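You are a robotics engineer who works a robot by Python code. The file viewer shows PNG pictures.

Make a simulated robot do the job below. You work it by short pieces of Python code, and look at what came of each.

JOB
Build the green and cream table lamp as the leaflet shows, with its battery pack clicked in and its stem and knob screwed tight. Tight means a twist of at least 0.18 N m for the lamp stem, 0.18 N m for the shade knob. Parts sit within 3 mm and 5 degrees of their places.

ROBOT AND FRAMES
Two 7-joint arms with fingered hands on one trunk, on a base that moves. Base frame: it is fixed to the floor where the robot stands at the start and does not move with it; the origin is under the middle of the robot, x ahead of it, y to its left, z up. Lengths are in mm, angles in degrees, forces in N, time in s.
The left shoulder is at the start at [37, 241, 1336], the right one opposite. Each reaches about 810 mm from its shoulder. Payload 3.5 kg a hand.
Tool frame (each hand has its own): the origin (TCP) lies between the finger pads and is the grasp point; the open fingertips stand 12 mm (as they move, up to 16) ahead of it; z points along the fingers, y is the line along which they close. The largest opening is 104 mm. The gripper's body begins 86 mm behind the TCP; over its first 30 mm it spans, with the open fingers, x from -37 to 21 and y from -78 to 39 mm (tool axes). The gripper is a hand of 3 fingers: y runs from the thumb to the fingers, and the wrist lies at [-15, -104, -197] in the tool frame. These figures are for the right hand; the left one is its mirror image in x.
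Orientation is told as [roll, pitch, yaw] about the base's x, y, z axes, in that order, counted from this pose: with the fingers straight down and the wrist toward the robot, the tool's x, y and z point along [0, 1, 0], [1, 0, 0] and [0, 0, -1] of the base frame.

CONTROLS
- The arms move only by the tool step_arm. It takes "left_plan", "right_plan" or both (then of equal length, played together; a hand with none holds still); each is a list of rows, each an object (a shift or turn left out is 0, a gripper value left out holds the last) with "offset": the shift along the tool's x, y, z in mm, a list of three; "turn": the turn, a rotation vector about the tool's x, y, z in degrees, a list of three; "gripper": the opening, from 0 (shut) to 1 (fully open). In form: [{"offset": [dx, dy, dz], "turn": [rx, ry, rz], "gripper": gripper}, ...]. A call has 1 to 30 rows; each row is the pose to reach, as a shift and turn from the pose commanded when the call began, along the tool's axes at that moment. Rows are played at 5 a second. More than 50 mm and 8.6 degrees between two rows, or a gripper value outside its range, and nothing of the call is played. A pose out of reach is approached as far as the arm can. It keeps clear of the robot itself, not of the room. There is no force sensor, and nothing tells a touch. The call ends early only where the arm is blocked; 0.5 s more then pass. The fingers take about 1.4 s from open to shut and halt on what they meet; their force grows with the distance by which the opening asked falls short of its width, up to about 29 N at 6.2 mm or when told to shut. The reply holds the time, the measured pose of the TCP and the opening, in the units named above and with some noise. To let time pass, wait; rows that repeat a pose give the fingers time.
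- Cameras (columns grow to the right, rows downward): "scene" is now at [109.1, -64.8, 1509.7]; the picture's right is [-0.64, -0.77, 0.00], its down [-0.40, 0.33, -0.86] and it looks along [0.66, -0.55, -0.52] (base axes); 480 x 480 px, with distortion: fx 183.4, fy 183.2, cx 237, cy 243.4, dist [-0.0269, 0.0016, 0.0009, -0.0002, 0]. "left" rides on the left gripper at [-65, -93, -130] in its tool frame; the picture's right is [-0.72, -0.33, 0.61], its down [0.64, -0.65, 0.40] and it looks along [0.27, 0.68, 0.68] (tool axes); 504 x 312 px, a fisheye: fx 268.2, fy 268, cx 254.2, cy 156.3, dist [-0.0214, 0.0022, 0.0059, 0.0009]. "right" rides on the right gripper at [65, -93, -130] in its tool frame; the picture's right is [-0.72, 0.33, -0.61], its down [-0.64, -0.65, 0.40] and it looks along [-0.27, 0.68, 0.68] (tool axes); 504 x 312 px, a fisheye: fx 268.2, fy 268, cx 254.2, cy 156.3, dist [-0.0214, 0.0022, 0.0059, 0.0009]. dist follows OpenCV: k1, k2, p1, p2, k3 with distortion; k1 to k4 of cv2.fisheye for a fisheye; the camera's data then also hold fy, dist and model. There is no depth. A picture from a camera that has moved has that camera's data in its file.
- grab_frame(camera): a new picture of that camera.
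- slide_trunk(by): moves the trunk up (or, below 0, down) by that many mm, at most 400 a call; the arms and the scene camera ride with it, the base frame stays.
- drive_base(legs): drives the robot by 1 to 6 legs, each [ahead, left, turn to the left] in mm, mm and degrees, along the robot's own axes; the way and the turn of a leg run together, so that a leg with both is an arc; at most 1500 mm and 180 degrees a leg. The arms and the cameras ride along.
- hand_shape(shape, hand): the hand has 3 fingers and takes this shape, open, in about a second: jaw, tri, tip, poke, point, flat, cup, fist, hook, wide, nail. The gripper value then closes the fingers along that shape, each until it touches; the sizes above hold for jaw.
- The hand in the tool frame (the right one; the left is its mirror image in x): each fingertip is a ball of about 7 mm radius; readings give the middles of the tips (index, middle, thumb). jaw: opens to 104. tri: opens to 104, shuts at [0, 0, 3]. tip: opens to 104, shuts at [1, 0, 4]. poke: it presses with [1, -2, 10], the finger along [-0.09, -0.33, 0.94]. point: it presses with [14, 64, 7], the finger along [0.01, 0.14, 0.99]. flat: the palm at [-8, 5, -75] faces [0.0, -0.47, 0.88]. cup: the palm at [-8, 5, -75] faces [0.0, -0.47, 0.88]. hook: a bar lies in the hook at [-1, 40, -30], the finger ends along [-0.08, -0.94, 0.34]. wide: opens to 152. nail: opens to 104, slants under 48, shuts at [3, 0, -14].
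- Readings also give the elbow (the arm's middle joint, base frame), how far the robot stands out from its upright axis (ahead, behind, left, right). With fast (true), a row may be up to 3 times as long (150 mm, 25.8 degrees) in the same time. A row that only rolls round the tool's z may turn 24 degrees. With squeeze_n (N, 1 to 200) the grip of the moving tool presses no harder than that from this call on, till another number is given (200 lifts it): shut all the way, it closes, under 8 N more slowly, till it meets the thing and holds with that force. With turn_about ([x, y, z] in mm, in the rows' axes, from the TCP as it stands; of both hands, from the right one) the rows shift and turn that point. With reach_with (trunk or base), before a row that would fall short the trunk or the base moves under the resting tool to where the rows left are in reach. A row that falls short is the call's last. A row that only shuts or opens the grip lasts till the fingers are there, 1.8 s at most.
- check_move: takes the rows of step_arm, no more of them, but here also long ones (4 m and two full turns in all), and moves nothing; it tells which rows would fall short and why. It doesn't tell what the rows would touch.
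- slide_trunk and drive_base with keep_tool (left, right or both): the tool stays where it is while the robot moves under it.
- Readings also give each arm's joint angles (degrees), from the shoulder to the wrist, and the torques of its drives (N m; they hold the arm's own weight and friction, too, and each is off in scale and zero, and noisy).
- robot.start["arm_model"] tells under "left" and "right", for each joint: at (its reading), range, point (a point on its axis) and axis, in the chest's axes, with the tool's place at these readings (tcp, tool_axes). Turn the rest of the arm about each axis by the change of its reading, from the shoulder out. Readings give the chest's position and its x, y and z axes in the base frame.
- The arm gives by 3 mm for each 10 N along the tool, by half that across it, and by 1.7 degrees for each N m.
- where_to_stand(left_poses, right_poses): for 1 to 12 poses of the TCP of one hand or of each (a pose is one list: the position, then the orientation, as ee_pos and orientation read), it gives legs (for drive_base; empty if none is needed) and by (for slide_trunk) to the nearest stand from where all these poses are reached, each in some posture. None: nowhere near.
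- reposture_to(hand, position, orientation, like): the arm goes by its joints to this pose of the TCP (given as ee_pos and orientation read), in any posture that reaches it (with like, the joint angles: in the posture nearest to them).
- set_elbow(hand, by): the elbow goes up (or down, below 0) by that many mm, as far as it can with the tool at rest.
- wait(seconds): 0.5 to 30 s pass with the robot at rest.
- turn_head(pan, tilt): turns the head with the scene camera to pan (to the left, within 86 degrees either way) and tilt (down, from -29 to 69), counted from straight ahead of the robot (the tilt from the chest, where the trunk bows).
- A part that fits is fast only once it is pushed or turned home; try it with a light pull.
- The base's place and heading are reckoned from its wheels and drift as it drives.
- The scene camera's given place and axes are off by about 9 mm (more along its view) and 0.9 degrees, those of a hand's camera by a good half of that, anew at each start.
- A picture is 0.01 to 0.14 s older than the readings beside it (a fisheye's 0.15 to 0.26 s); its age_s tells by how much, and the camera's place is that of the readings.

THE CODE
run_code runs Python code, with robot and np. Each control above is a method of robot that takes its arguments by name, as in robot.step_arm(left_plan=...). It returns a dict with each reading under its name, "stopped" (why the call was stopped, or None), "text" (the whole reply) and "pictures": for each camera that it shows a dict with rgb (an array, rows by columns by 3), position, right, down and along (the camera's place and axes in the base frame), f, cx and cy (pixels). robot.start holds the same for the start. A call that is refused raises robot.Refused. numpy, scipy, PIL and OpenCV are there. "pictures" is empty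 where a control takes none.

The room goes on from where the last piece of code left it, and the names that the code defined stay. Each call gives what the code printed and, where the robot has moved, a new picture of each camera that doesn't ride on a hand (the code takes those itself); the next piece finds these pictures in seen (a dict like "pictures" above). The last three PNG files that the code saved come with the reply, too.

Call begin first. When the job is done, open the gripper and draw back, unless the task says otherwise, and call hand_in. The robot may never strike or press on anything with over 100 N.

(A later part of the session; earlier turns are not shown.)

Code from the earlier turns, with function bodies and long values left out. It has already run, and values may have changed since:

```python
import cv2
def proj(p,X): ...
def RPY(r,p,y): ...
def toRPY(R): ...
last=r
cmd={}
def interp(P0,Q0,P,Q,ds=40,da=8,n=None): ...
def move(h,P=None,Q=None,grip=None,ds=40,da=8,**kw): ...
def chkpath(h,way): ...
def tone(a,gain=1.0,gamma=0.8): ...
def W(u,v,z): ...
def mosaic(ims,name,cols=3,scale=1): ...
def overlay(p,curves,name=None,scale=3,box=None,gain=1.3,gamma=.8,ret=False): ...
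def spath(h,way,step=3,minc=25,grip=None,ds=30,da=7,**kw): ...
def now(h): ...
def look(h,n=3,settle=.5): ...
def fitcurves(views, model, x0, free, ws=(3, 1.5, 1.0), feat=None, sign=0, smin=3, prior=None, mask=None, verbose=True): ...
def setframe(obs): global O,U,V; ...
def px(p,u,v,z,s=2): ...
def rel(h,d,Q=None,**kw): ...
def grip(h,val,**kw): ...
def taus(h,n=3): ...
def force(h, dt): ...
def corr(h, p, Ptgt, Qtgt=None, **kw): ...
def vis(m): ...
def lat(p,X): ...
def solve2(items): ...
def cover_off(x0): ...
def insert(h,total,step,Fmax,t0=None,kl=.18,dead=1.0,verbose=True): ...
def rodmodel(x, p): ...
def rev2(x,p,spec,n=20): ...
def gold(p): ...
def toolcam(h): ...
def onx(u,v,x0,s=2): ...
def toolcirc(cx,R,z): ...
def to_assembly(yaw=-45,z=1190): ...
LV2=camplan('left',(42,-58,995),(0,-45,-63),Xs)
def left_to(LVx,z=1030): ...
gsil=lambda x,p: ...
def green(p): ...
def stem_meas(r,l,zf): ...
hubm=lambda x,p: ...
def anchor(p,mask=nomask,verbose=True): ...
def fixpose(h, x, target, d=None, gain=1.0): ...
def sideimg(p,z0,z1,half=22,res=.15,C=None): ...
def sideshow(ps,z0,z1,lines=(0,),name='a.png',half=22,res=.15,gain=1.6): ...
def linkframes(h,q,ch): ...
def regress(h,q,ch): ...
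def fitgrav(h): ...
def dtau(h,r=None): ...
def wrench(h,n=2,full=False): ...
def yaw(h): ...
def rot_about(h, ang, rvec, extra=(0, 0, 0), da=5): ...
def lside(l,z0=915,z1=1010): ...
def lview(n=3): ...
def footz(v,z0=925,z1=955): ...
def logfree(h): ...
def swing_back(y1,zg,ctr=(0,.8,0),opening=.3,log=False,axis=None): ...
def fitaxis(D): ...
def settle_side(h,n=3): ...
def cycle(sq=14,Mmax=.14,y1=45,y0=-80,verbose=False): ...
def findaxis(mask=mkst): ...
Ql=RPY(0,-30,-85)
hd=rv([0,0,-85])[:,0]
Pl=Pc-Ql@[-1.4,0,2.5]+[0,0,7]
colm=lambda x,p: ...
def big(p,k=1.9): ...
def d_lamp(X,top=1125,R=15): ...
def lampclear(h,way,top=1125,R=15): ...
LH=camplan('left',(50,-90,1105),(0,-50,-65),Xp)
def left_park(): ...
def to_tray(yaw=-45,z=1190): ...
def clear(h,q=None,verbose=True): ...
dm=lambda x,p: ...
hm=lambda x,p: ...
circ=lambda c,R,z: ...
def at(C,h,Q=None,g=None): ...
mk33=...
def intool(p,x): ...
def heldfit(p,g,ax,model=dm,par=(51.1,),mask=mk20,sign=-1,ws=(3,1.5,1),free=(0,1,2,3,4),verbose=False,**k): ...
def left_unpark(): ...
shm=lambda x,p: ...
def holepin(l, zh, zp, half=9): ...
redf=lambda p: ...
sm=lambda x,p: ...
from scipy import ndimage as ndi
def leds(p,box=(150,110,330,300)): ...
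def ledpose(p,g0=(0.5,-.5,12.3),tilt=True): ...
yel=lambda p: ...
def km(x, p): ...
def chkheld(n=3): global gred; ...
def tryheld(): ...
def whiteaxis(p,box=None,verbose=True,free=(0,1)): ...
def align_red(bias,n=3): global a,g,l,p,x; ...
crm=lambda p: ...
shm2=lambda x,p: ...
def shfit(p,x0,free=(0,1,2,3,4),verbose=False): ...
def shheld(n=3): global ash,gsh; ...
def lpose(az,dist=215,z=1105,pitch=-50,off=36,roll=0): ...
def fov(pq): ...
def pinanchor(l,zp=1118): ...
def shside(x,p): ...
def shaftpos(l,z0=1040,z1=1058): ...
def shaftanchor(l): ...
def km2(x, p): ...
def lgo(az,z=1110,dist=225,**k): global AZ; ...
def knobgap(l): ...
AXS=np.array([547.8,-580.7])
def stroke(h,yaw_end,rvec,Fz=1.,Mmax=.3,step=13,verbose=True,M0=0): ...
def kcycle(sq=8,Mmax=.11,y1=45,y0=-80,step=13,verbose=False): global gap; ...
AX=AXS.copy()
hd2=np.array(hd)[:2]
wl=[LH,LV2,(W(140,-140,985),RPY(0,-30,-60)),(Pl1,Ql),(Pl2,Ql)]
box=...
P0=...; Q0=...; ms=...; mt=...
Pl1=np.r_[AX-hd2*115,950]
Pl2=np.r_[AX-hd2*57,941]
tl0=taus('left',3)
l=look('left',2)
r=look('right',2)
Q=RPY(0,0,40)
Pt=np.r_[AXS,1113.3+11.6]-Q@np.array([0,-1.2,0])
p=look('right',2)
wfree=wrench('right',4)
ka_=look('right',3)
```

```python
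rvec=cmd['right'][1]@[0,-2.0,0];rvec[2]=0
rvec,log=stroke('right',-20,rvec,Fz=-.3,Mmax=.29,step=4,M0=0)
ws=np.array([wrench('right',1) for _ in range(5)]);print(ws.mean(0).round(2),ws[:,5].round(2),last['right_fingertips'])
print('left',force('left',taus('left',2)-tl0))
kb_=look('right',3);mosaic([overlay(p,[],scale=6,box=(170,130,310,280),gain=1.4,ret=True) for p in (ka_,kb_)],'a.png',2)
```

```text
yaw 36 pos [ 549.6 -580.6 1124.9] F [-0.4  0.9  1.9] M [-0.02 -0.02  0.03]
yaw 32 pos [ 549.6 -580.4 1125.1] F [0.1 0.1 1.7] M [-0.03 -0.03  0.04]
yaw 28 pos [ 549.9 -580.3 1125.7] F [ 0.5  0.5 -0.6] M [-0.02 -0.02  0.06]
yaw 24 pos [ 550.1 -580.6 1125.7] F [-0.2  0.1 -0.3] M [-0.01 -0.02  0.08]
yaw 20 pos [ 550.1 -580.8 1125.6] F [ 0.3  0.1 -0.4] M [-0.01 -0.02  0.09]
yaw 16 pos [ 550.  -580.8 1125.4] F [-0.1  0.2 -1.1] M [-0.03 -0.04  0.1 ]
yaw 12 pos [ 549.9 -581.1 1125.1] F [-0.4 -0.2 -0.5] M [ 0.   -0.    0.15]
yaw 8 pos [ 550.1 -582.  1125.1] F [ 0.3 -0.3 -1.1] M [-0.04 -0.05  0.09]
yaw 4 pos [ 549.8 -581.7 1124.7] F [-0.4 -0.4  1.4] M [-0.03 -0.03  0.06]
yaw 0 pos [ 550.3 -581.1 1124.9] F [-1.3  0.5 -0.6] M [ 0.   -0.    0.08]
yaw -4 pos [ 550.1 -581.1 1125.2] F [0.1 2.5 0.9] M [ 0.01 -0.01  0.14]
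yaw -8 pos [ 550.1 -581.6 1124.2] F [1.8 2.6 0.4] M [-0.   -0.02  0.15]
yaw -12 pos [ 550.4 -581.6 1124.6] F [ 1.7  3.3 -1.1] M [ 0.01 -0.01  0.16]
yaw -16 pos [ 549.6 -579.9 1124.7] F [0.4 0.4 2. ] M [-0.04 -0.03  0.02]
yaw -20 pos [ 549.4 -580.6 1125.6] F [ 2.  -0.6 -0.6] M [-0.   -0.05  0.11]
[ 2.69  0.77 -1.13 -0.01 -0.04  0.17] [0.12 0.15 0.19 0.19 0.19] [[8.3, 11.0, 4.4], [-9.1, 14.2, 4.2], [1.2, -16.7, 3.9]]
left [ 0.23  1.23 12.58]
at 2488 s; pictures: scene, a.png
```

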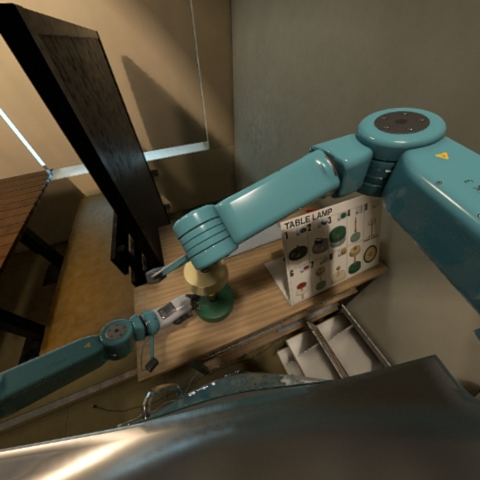

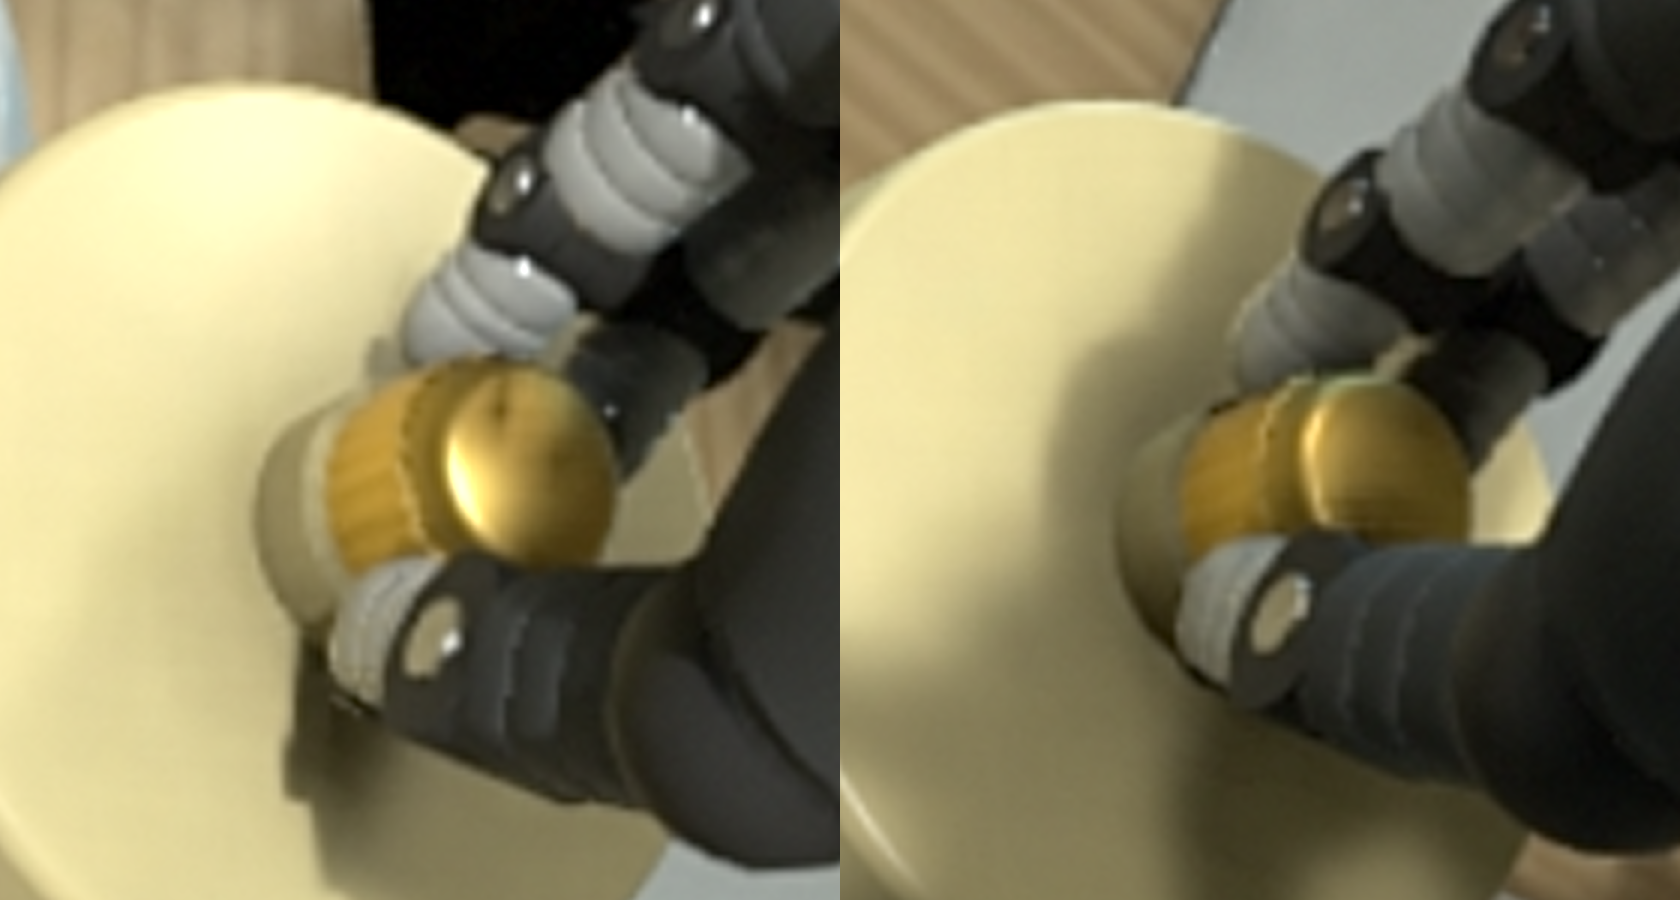

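```python
def tight(y_end,step=4,Mmax=.3,Fz=-.3,n=2,pics=None):
    global rvec
    adj=np.zeros(3);log=[]
    while yaw('right')>y_end+.5:
        rvec=rot_about('right',-min(step,yaw('right')-y_end),rvec,adj,da=4.5);w=wrench('right',n)
        adj=np.r_[w[:2]*.15 if np.hypot(*w[:2])>.8 else np.zeros(2),np.clip((w[2]-Fz)*.15,-.4,.4)]
        log.append((yaw('right'),*w));tp=np.array(last['right_fingertips'])
        print('yaw %.0f'%yaw('right'),'F',w[:3].round(1),'Mz %.2f'%w[5],'z %.1f'%now('right')[0][2],'tips',tp[:,:2].round(1).tolist())
        if pics is not None: pics.append((look('right',1,settle=0.5),look('left',1,settle=0.5)))
        if w[5]>Mmax or np.hypot(*w[:2])>6: print('stop');break
    return np.array(log)
grip('right',0,squeeze_n=25);print(settle_side('right').round(2))
pics=[(look('right',1),look('left',1))]
log=tight(-52,pics=pics)
print('left',force('left',taus('left',2)-tl0))
sel=pics[::max(1,len(pics)//4)][:5]
mosaic([overlay(p,[],scale=6,box=(215,180,279,244),gain=2,ret=True) for p,l in sel]+[tone(sideimg(l,930,968,19.2,.1)[0],3,.8)[:380,:384] for p,l in sel],'a.png',len(sel))
```

```text
right opening 10.7 [[9.5, 9.8, 3.9], [-10.5, 12.0, 3.8], [1.2, -16.7, 3.9]]
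[ 1.85 -0.31 -3.66 -0.03 -0.03  0.05]
yaw -24 F [ 2.5 -1.4 -1. ] Mz 0.14 z 1125.3 tips [[7.8, 11.3], [-11.0, 12.4], [-0.8, -18.5]]
yaw -28 F [ 3.2  0.2 -0.8] Mz 0.18 z 1125.4 tips [[9.6, 9.8], [-10.7, 12.0], [-1.6, -18.2]]
yaw -32 F [ 0.2 -0.3 -0.9] Mz 0.22 z 1126.2 tips [[8.6, 9.7], [-10.7, 12.0], [-1.6, -18.2]]
yaw -36 F [ 1.7 -1.  -1.1] Mz 0.22 z 1125.9 tips [[6.8, 11.3], [-10.7, 12.0], [-0.6, -18.3]]
yaw -40 F [-1.8 -7.1  1. ] Mz -0.00 z 1126.1 tips [[3.7, 15.4], [-8.5, 10.0], [-1.9, -16.3]]
stop
left [ 1.32  3.4  15.9 ]
Traceback (most recent call last):
  File "code217", line 18, in <module>
    mosaic([overlay(p,[],scale=6,box=(215,180,279,244),gain=2,ret=True) for p,l in sel]+[tone(sideimg(l,930,968,19.2,.1)[0],3,.8)[:380,:384] for p,l in sel],'a.png',len(sel))
    ~~~~~~^^^^^^^^^^^^^^^^^^^^^^^^^^^^^^^^^^^^^^^^^^^^^^^^^^^^^^^^^^^^^^^^^^^^^^^^^^^^^^^^^^^^^^^^^^^^^^^^^^^^^^^^^^^^^^^^^^^^^^^^^^^^^^^^^^^^^^^^^^^^^^^^^^^^^^^^^^^^^^^^^^^^
  File "code23", line 24, in mosaic
    for i,a in enumerate(ims): M[i//cols*h_:(i//cols+1)*h_,i%cols*w_:(i%cols+1)*w_]=a
                               ~^^^^^^^^^^^^^^^^^^^^^^^^^^^^^^^^^^^^^^^^^^^^^^^^^^^
ValueError: could not broadcast input array from shape (380,384,3) into shape (384,384,3)
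at 2507 s; pictures: scene
```

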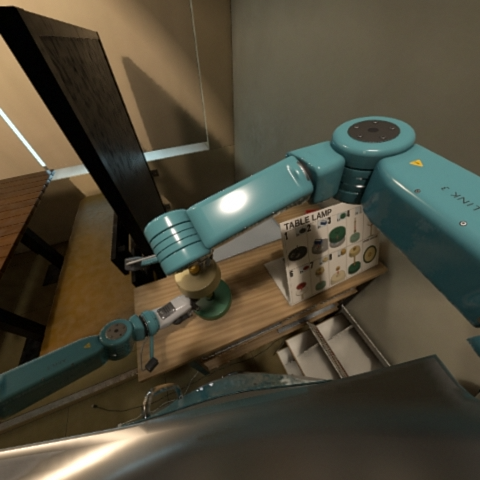

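```python
grip('right',.4)
print(wrench('right',2).round(2),'left',force('left',taus('left',2)-tl0))
pics.append((look('right',2),look('left',2)))
sel=pics[-7:];print(len(pics))
ims=[overlay(p,[],scale=4,box=(215,178,283,246),gain=2,ret=True) for p,l in sel]+[cv2.resize(tone(sideimg(l,928,968,20,.1)[0],3,.8),(272,272)) for p,l in sel]
mosaic(ims,'a.png',len(sel))
mosaic([big(pics[-1][0]),big(pics[-1][1])],'b.png',2)
```

```text
right opening 40.8 [[7.7, 27.3, 3.4], [-9.6, 28.3, 4.3], [0.8, -28.5, 2.9]]
[-15.96   4.8   12.76  -0.05  -0.13  -0.04] left [ 1.34 -2.74 18.2 ]
7
at 2513 s; pictures: scene, a.png, b.png
```

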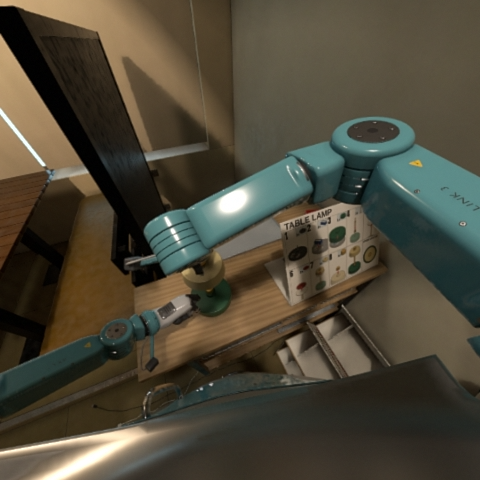

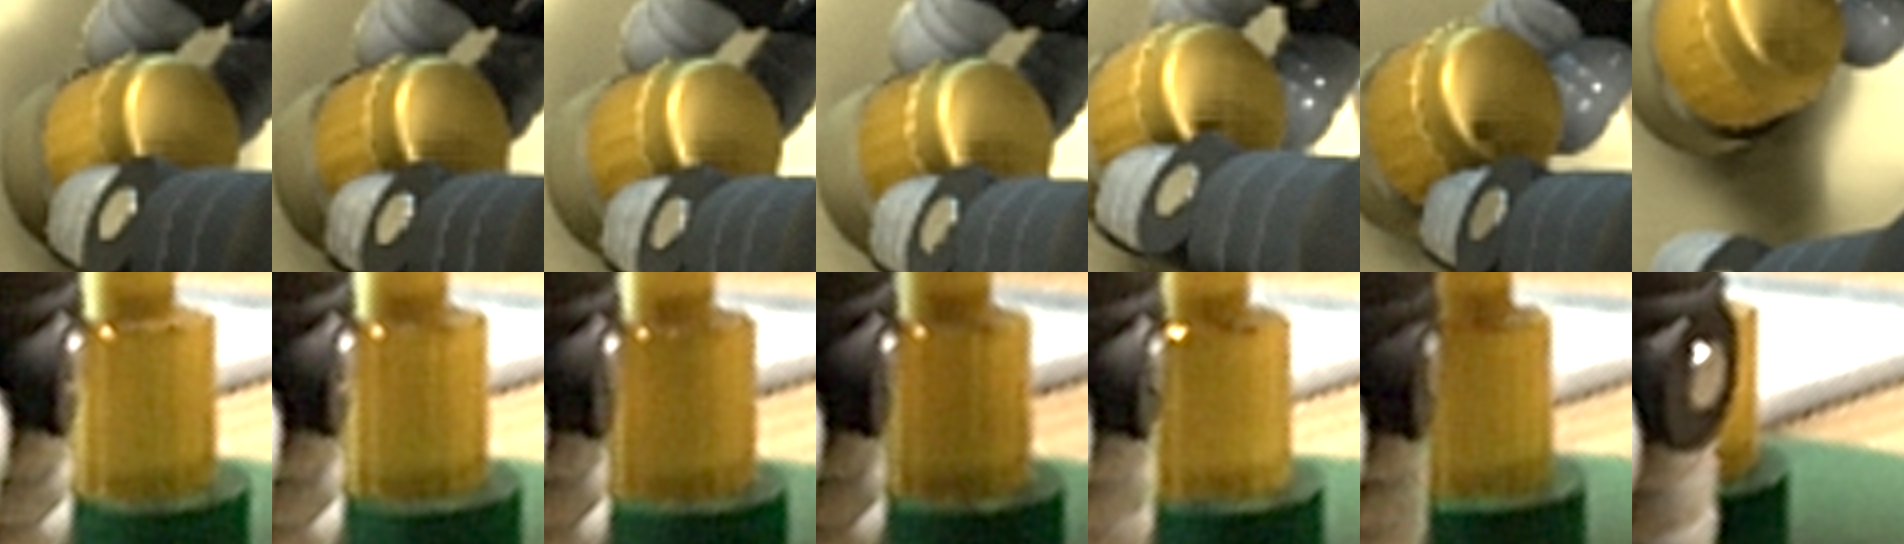

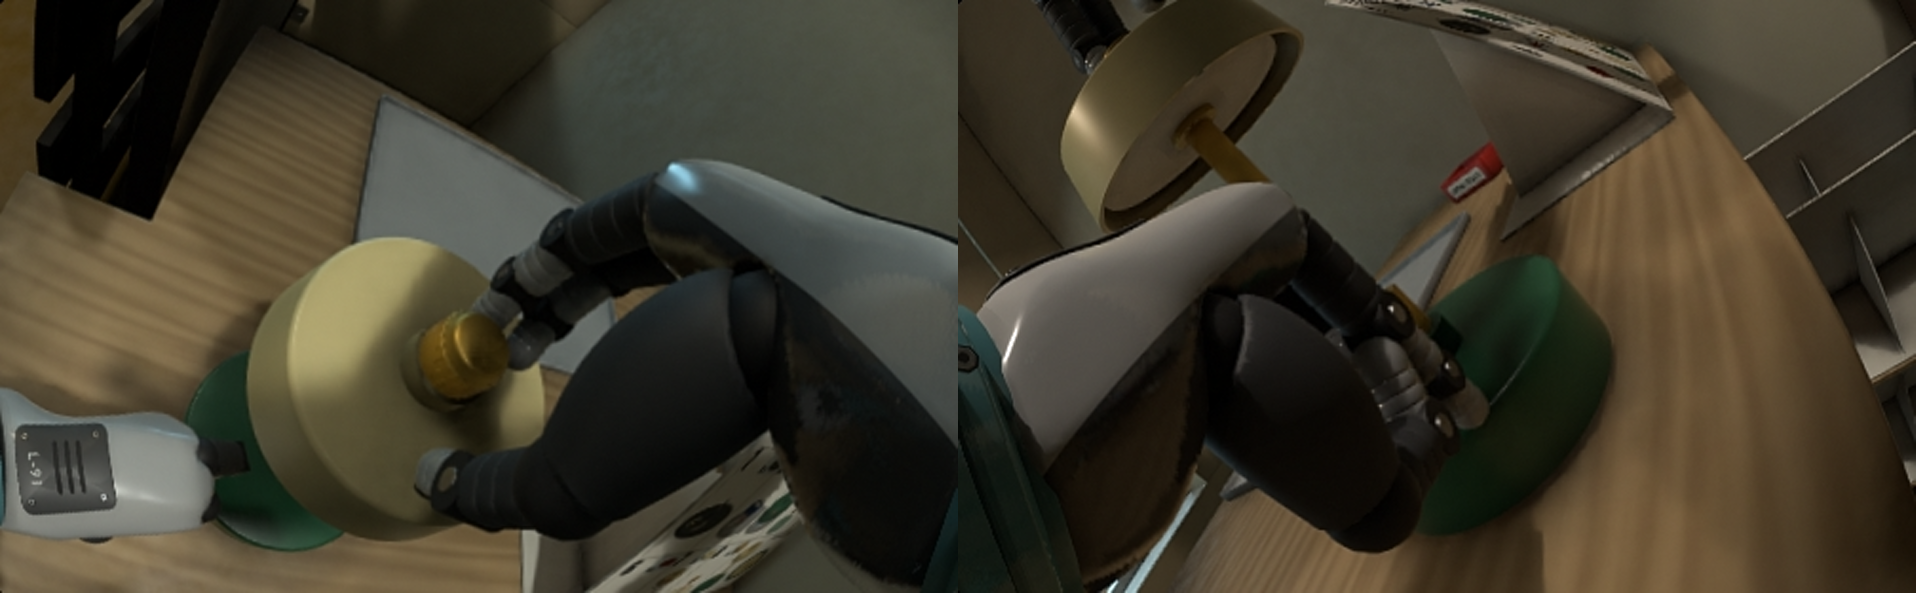

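```python
ws=np.array([wrench('right',1) for _ in range(3)]);print(ws.round(2))
print('left',force('left',taus('left',2)-tl0),last['left_fingertips'],now('left')[0],cmd['left'][0])
r=look('right',4);l=look('left',4)
print('right',r['pose'][0],cmd['right'][0],r['tips'])
P,Q=r['pose'];print('tips in base',(P+r['tips']@Q.T).round(1))
mosaic([overlay(r,[],scale=10,box=(205,140,305,230),gain=2.2,ret=True)],'a.png',1)
sideshow([l],875,1150,lines=(0,),name='b.png',half=110,res=.3,gain=2.2)
```

```text
[[ 3.86 -4.26  0.34 -0.   -0.01 -0.05]
 [ 3.52 -4.58  0.41 -0.01 -0.03 -0.06]
 [ 3.72 -4.97  0.15 -0.01 -0.01 -0.07]]
left [-1.42  4.5  15.45] [[-2.0, 2.7, 3.7], [9.2, -3.6, -46.7], [-5.9, -2.7, -41.1]] [ 541.44 -522.7   929.33] [ 542.93 -523.92  923.  ]
right [ 551.1  -583.08 1126.61] [ 550.37 -581.18 1125.37] [[  8.8  28.3   5.2]
 [ -9.6  28.3   4.3]
 [  0.8 -28.5   2.9]]
tips in base [[ 578.4 -594.6 1121.7]
 [ 566.6 -608.7 1122.6]
 [ 529.8 -564.1 1123.4]]
image right = [-0.92 -0.39]
at 2517 s; pictures: scene, a.png, b.png
```

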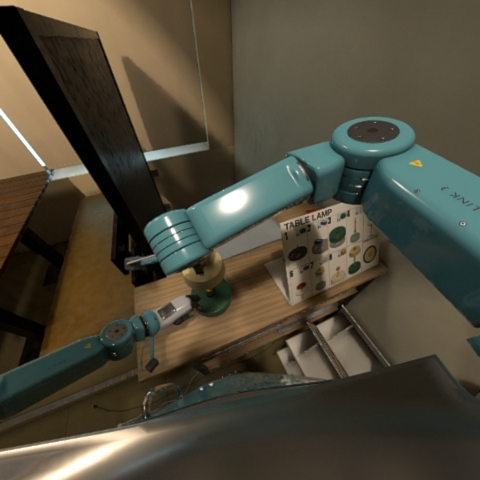

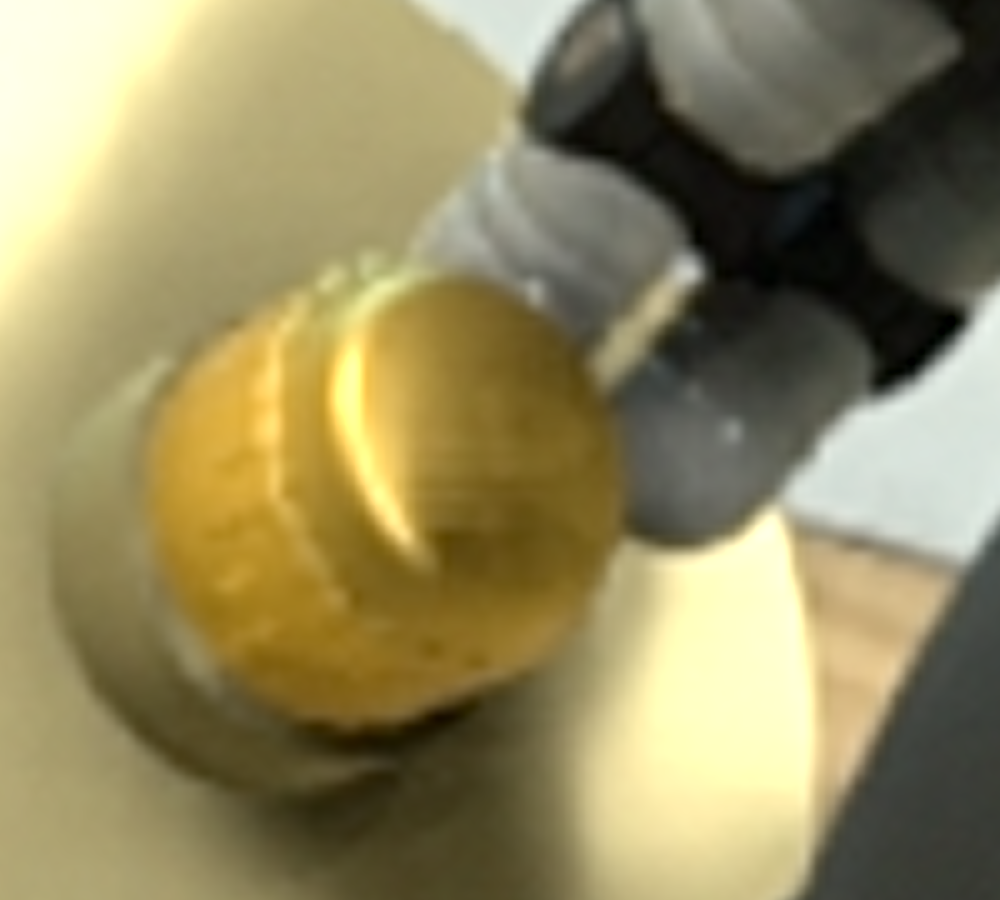

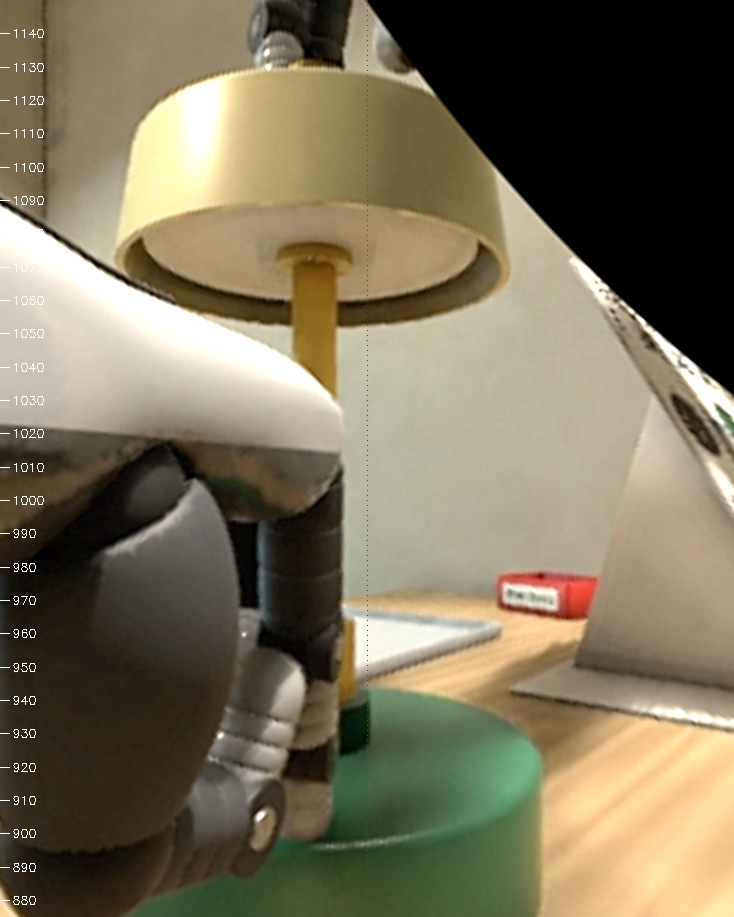

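```python
for i in range(4):
    rel('left',[0,.5,2.5],tol=30);print('left',force('left',taus('left',1)-tl0),'right',wrench('right',1)[:3].round(1))
rel('left',[0,3,8],tol=30,ds=4)
print('left',force('left',taus('left',2)-tl0),'right',wrench('right',2).round(2))
r=look('right',3);l=look('left',3)
mosaic([big(r),big(l)],'a.png',2)
```

```text
left [ 0.48 -0.26 10.26] right [ 3.4 -3.7  0.6]
left [ 0.77 -3.26  6.75] right [ 2.8 -3.7 -0. ]
left [ 0.14 -1.71  3.34] right [ 3.  -4.1 -0.5]
left [0.09 0.38 0.6 ] right [ 2.6 -4.4  0.3]
left [ 0.01 -0.47 -0.03] right [ 3.03 -4.1  -0.18  0.01 -0.01 -0.08]
at 2528 s; pictures: scene, a.png
```

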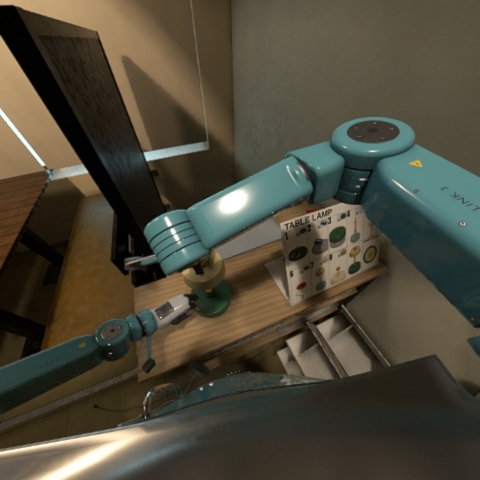

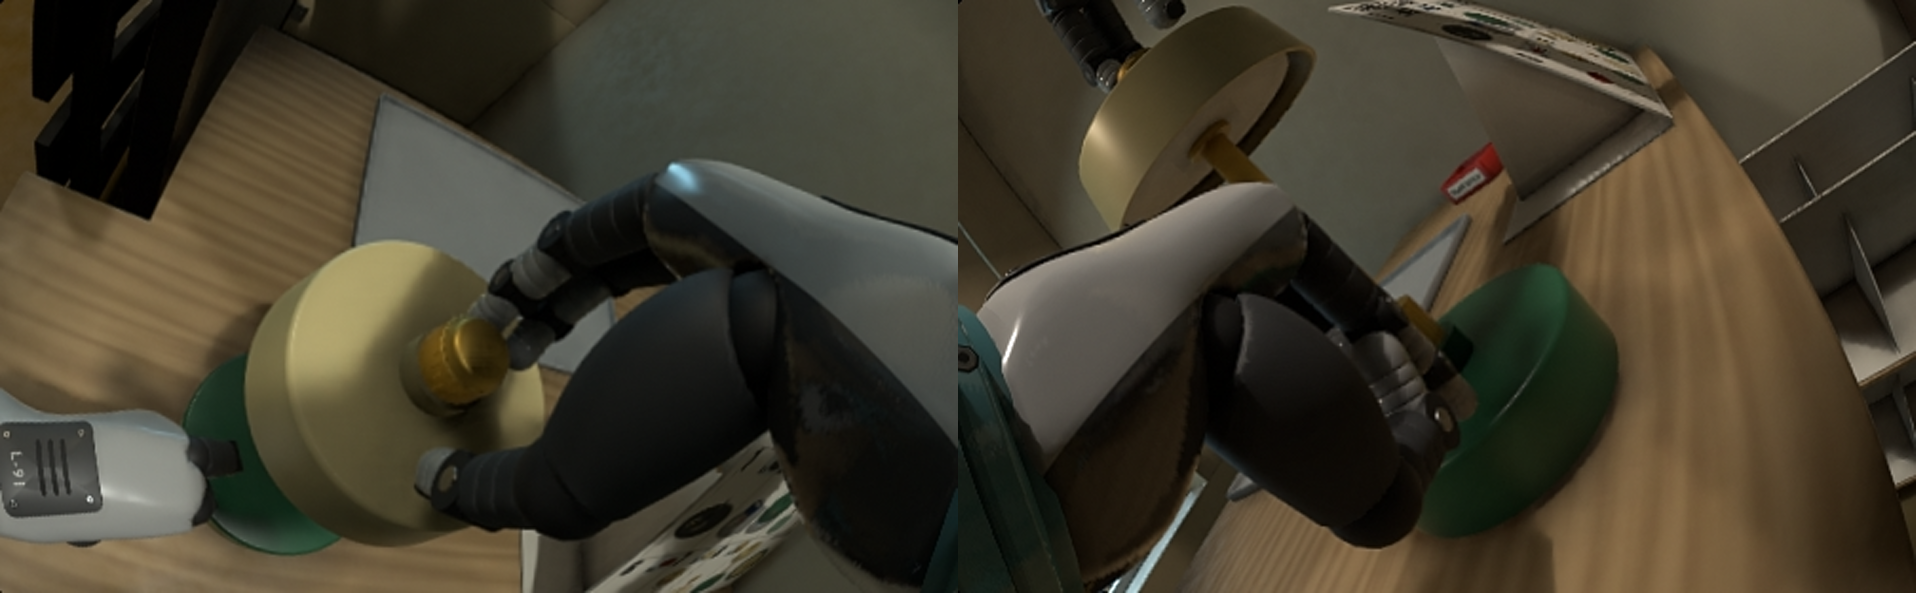

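```python
dirv=np.array([.68,-.73,0])
def knobxy(p,c0):
    x,_=fitcurves([p],km2,np.r_[c0,1113.3,0,0,13.25,13,9.8,19],[0,1],ws=(4,2.5,1.5,1),feat=yel,sign=-1,smin=2,verbose=False);return x
c0=px(r,466,353,1127,s=1.9)[:2];print(c0)
for i in range(7):
    rel('right',dirv*1.0);w=wrench('right',1);p=look('right',1);x=knobxy(p,c0);c0=x[:2]
    print(w[:3].round(1),'knob',c0.round(1),'tcp',p['pose'][0].round(1))
    if w[:3]@dirv<-3: print('pulling');break
overlay(p,[km2(x,p)[0][km2(x,p)[3]]],'a.png',scale=8,box=(190,140,305,240),gain=2.2)
```

```text
[ 565.66 -578.47]
[ 3.  -4.3  0.1] knob [ 565.3 -582.8] tcp [ 553.2 -583.5 1125.2]
[ 2.  -3.8  0.8] knob [ 565. -583.] tcp [ 553.2 -584.  1125.4]
[ 1.7 -2.6  0.7] knob [ 565.5 -583.5] tcp [ 553.3 -584.4 1125.4]
[ 1.4 -1.5  0.5] knob [ 565.5 -583.6] tcp [ 553.4 -584.8 1125.4]
[ 0.1 -0.9  0.1] knob [ 565.7 -582.6] tcp [ 555.1 -583.9 1125. ]
[ 0.  -0.  -0.2] knob [ 566.  -583.1] tcp [ 556.2 -584.8 1125.4]
[ 0.1 -0.1  0.1] knob [ 565.5 -583.5] tcp [ 555.8 -585.8 1125.5]
at 2539 s; pictures: scene, a.png
```

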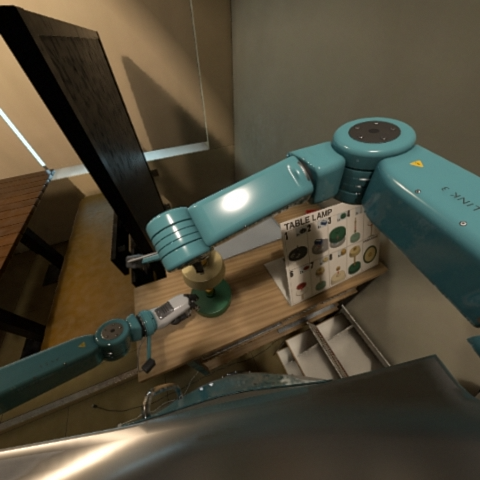

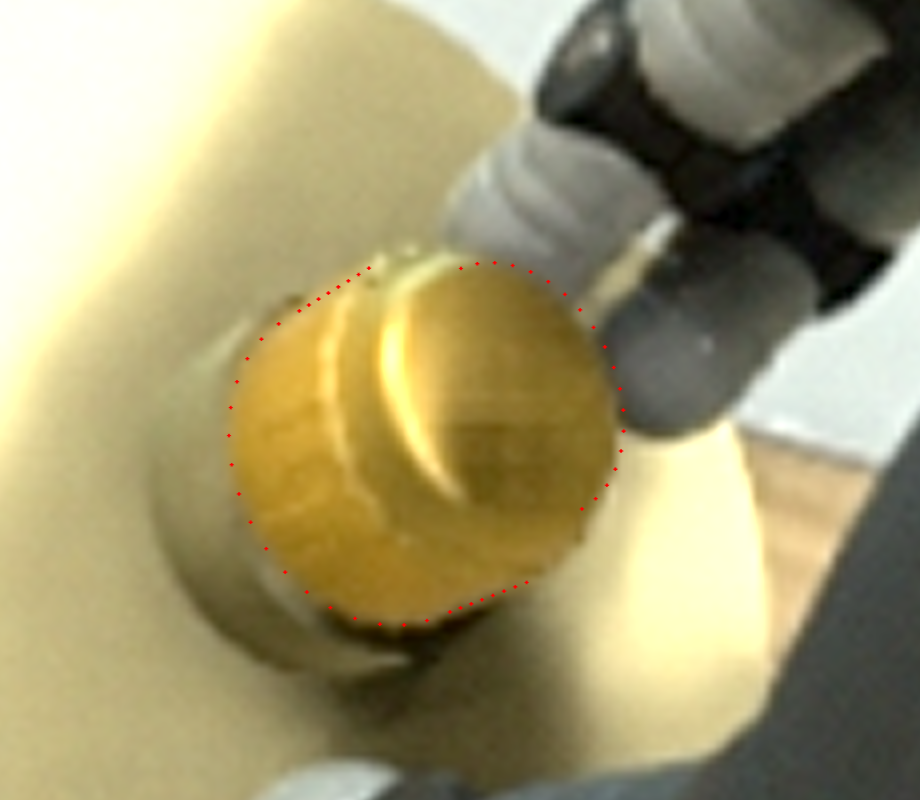

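```python
rel('right',[5,4,0]);rel('right',[0,0,45],ds=10)
AX=np.array([565.5,-583.3]);AXS=AX.copy()
def unwrap(p,c,R=13.0,z0=1114,z1=1130,span=75,res=.5):
    a0=np.degrees(np.arctan2(*(p['position'][:2]-c[:2])[::-1]));a=np.arange(-span,span,res)+round(a0);z=np.arange(z1,z0,-.12);A,Z=np.meshgrid(np.radians(a),z)
    m=proj(p,np.c_[c[0]+R*np.cos(A.ravel()),c[1]+R*np.sin(A.ravel()),Z.ravel()]).reshape(A.shape+(2,)).astype(np.float32)
    return cv2.remap(p['rgb'].astype(np.float32),m[...,0],m[...,1],cv2.INTER_CUBIC),a,z
ims=[]
for p in [ka_,kb_]+[q for q,_ in pics[:6]]:
    P,Q=p['pose'];c=knobxy(p,(P+Q@np.array([0,-2,0]))[:2]);im,a,z=unwrap(p,c,res=.17)
    g=im.mean(2);g=g-ndi.gaussian_filter1d(g,45,axis=1);ims.append(np.repeat(np.clip(128+g*14,0,255)[...,None],3,2).astype(np.uint8))
    print('hand yaw %.1f'%toRPY(Q)[2],'knob',c[:2].round(1),'a0',a[0])
mosaic(ims,'a.png',2)
```

```text
hand yaw 40.4 knob [ 547.3 -581.6] a0 -251.0
hand yaw -19.3 knob [ 546.3 -582.3] a0 48.0
hand yaw -19.4 knob [ 547.  -580.3] a0 48.0
hand yaw -23.5 knob [ 547.  -580.4] a0 44.0
hand yaw -27.2 knob [ 547.7 -580.7] a0 40.0
hand yaw -31.5 knob [ 547.4 -580.9] a0 36.0
hand yaw -35.7 knob [ 549.8 -584.9] a0 34.0
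hand yaw -40.2 knob [ 549.8 -581.4] a0 29.0
at 2541 s; pictures: scene, a.png
```

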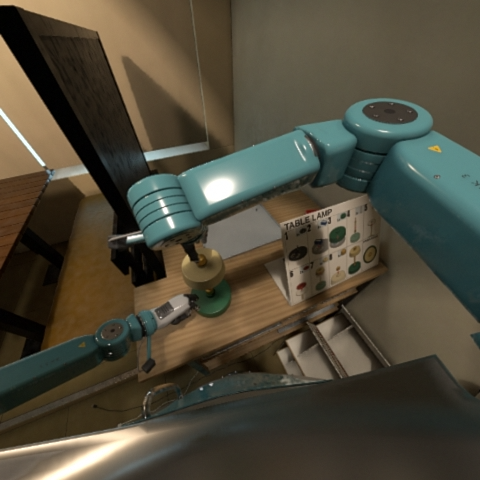

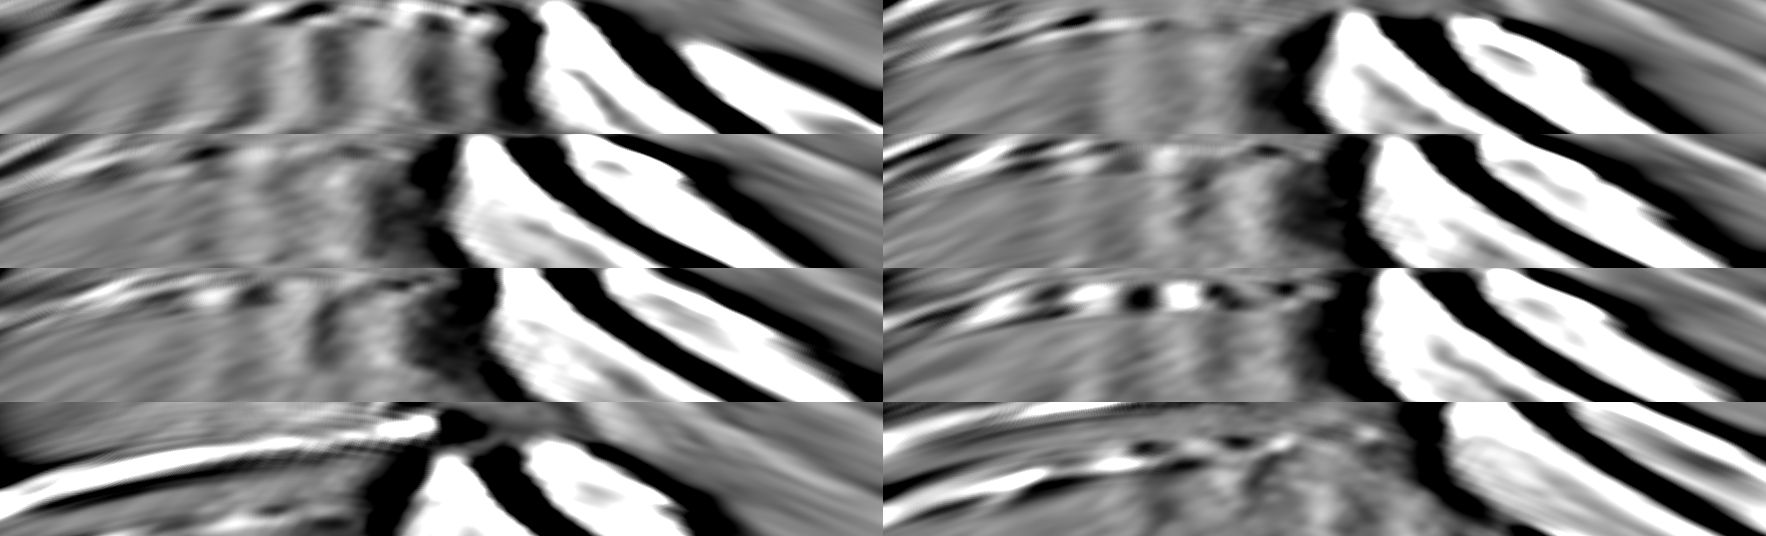

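```python
move('right',np.r_[AX,1165],RPY(0,0,30),da=6,ds=10)
r=look('right',4);xk_=knobxy(r,AX);print(xk_[:2]);AX=xk_[:2].copy();AXS=AX.copy()
rel('left',[0,50,10],ds=15)
l=look('left',4)
sideshow([l],875,1140,lines=(0,),name='b.png',half=100,res=.28,gain=2.2)
mosaic([big(r),big(l)],'a.png',2)
Pl2=np.r_[AX-hd2*55,941];print(chkpath('left',[(np.r_[AX-hd2*110,948],Ql),(Pl2,Ql),(np.r_[Pl2[:2],922],Ql)]))
```

```text
[ 566.65 -583.67]
image right = [-0.93 -0.37]
every row is in reach
at 2546 s; pictures: scene, b.png, a.png
```

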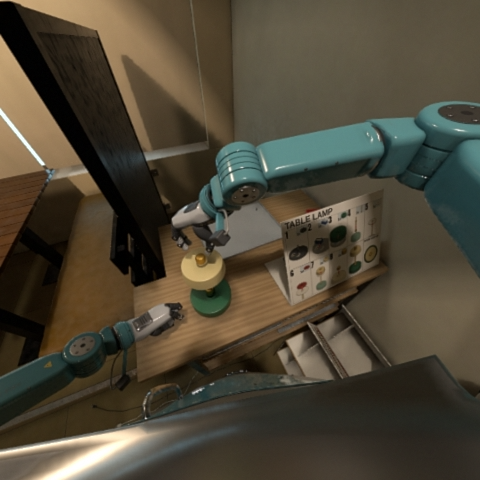

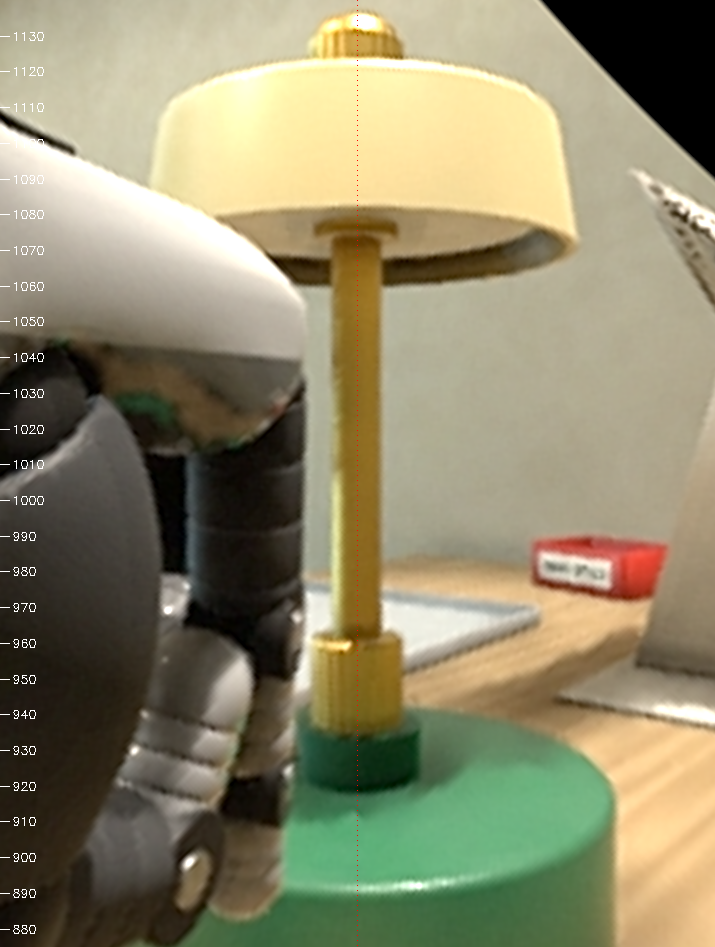

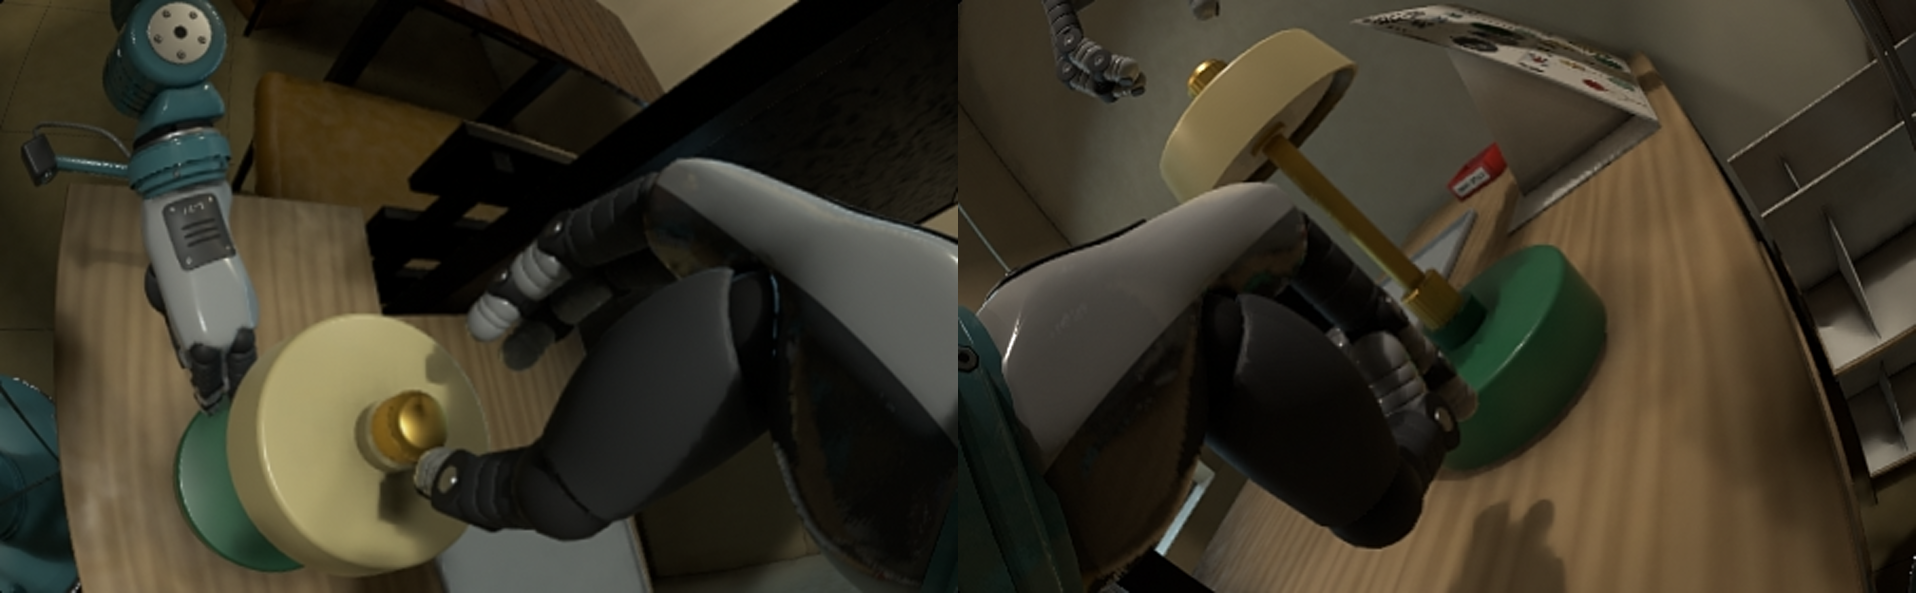

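```python
Pl2=np.r_[AX-hd2*53,941]
spath('left',[(np.r_[AX-hd2*105,946],Ql),(Pl2,Ql)],minc=10,ds=12,da=5)
tl0=taus('left',3)
rel('left',[0,0,-7],ds=3)
d,F=insert('left',16,1.8,12,tl0,kl=.15,dead=1.5,verbose=False);print(d,F)
grip('right',.37)
Q=RPY(0,0,30);ZK=1113.3+14.2
move('right',np.r_[AX,1140]-Q@np.array([0,-1.4,0]),Q,ds=10)
p=look('right',4);xk_=knobxy(p,AX);print(xk_[:2]);AXS=(xk_[:2]+AX)/2
Pt=np.r_[AXS,ZK]-Q@np.array([0,-1.4,0]);move('right',Pt,Q,ds=5);p=look('right',3);corr('right',p,Pt,Q)
kopen0=look('right',6);print((kopen0['pose'][0]-Pt).round(1))
wfree=wrench('right',4);print('free',wfree.round(3))
grip('right',0,squeeze_n=7);print(settle_side('right').round(2))
grip('right',0,squeeze_n=17);print(settle_side('right').round(2))
print(wrench('right',3).round(2),last['right_fingertips'],now('right')[0])
ka_=look('right',3);overlay(ka_,[],'a.png',scale=8,box=(190,150,300,260),gain=1.4)
```

```text
left clear leaf arm/hand 407 200  partition arm/hand 164 169 lamp arm 121 tcp [ 144.37 -221.02  939.77] elbow [  -0.97  192.01 1186.61] shoulder [-154.1     1.66 1365.74]
10.8 [ 2.07 -2.55 14.4 ]
right opening 38.6 [[8.5, 25.8, 4.3], [-9.1, 26.0, 4.1], [0.1, -25.4, 3.3]]
[ 565.73 -582.98]
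[-1.1 -0.3 -0.5]
free [-0.02 -0.04  0.07  0.    0.    0.  ]
right opening 19.7 [[9.0, 16.0, 4.5], [-8.2, 15.0, 4.4], [-0.4, -19.9, 3.1]]
[ 1.04 -2.46  1.04 -0.01 -0.01 -0.  ]
right opening 17.9 [[8.4, 15.5, 4.2], [-7.3, 14.2, 4.4], [0.1, -20.2, 2.7]]
[ 0.52 -1.06  1.84 -0.02 -0.    0.02]
[ 0.42 -0.88  1.85 -0.   -0.01  0.03] [[8.4, 15.5, 4.2], [-7.6, 13.0, 3.6], [0.1, -20.2, 2.7]] [ 567.49 -584.23 1126.63]
at 2573 s; pictures: scene, a.png
```

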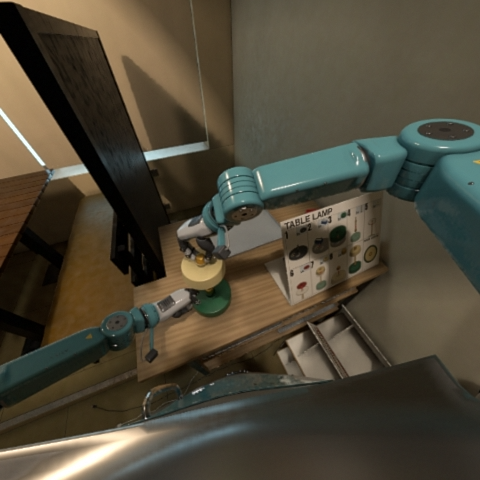

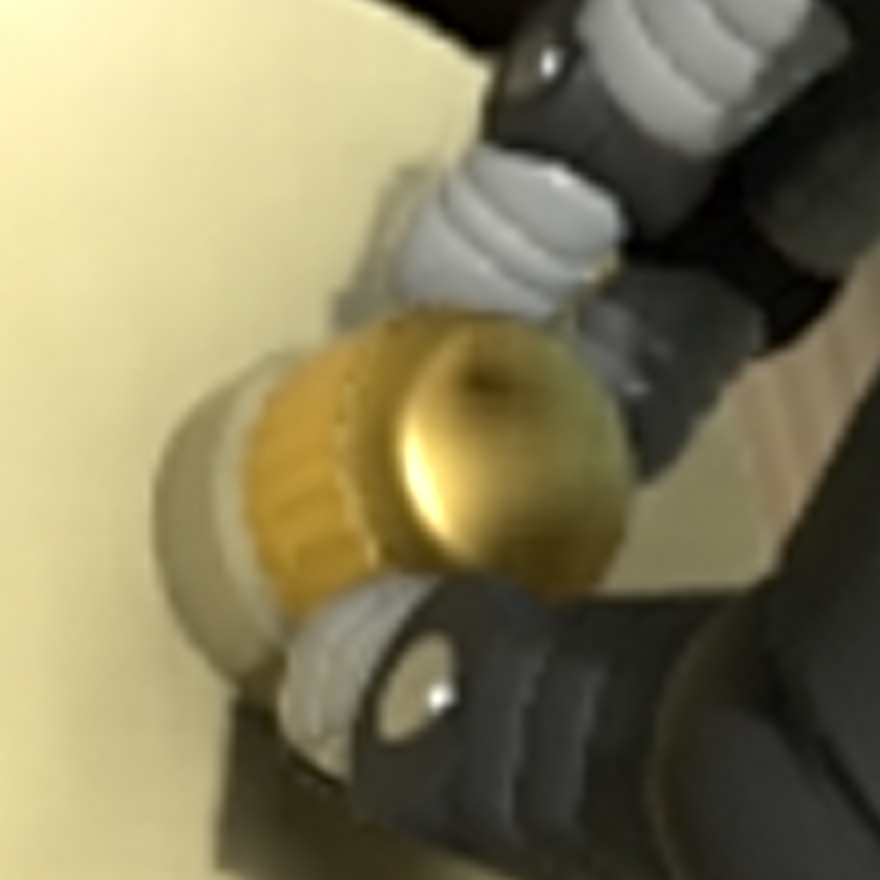

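```python
def knurl(p,c=None):
    P,Q=p['pose'];c=knobxy(p,(P+Q@np.array([0,-2,0]))[:2]) if c is None else c
    im,a,z=unwrap(p,c,z0=1116,z1=1124.5,span=40,res=.25);g=im.mean(2).mean(0);g=g-ndi.gaussian_filter1d(g,30)
    a0=a.mean();w=np.exp(-((a-(a0-12))/16)**2)*(a<a0+8);v=(g*w*np.exp(-1j*np.radians(a*24))).sum()/w.sum()
    return round(float((-np.degrees(np.angle(v))/24)%15),1),round(float(abs(v)),2)
print('open',knurl(kopen0),'held',knurl(ka_))
def tight(y_end,step=6,Mmax=.3,Fz=0.,pics=None):
    global rvec
    adj=np.array([0,0,.4]);log=[]
    while yaw('right')>y_end+.5:
        rvec=rot_about('right',-min(step,yaw('right')-y_end),rvec,adj,da=6.1);w=wrench('right',1);p=look('right',2,settle=.5);w2=wrench('right',1);wm=(w+w2)/2
        adj=np.r_[wm[:2]*.15 if np.hypot(*wm[:2])>.8 else np.zeros(2),np.clip((wm[2]-Fz)*.15,-.3,.3)]
        log.append((yaw('right'),*wm));tp=np.array(last['right_fingertips'])
        print('yaw %.0f'%yaw('right'),'F',wm[:3].round(1),'Mz %.2f %.2f'%(w[5],w2[5]),'z %.1f'%p['pose'][0][2],'knurl',knurl(p),'tips',tp.round(1).tolist())
        if pics is not None: pics.append(p)
        if wm[5]>Mmax or np.hypot(*wm[:2])>4.5 or tp[0,0]<5.5 or tp[1,0]>-5.5 or abs(tp[2,0])>3: print('stop');break
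    return np.array(log)
rvec=cmd['right'][1]@[0,-2.3,0];rvec[2]=0
pics=[];log=tight(-18,pics=pics)
mosaic([overlay(p,[],scale=5,box=(205,170,281,246),gain=1.6,ret=True) for p in ([ka_]+pics)[-5:]],'a.png',5)
```

```text
open (4.9, 1.35) held (5.4, 1.52)
yaw 24 F [-0.3 -0.1  1.6] Mz 0.02 0.07 z 1127.1 knurl (6.3, 1.34) tips [[9.1, 14.2, 3.8], [-7.7, 13.8, 4.6], [1.3, -20.3, 3.7]]
yaw 18 F [-1.7  0.2  1.4] Mz 0.15 0.08 z 1127.2 knurl (4.8, 1.22) tips [[10.2, 14.7, 3.6], [-9.3, 12.8, 4.1], [1.2, -18.8, 2.6]]
yaw 12 F [-2.6  1.1 -0.9] Mz 0.21 0.23 z 1127.3 knurl (2.5, 1.49) tips [[10.2, 14.7, 3.6], [-9.2, 12.8, 5.1], [-0.6, -19.2, 3.0]]
yaw 6 F [-2.4  2.  -1.3] Mz 0.24 0.26 z 1126.9 knurl (0.7, 1.22) tips [[10.2, 12.3, 4.7], [-8.8, 13.6, 4.6], [0.3, -19.0, 3.5]]
yaw -0 F [-1.1  1.1 -1. ] Mz 0.23 0.26 z 1127.5 knurl (11.6, 1.73) tips [[10.2, 12.3, 4.7], [-8.3, 13.9, 4.8], [0.3, -19.0, 3.5]]
yaw -6 F [ 0.5  2.6 -0.8] Mz 0.30 0.30 z 1127.0 knurl (6.5, 1.59) tips [[10.2, 12.3, 4.7], [-8.3, 13.9, 4.8], [0.3, -19.0, 3.5]]
stop
at 2586 s; pictures: scene, a.png
```

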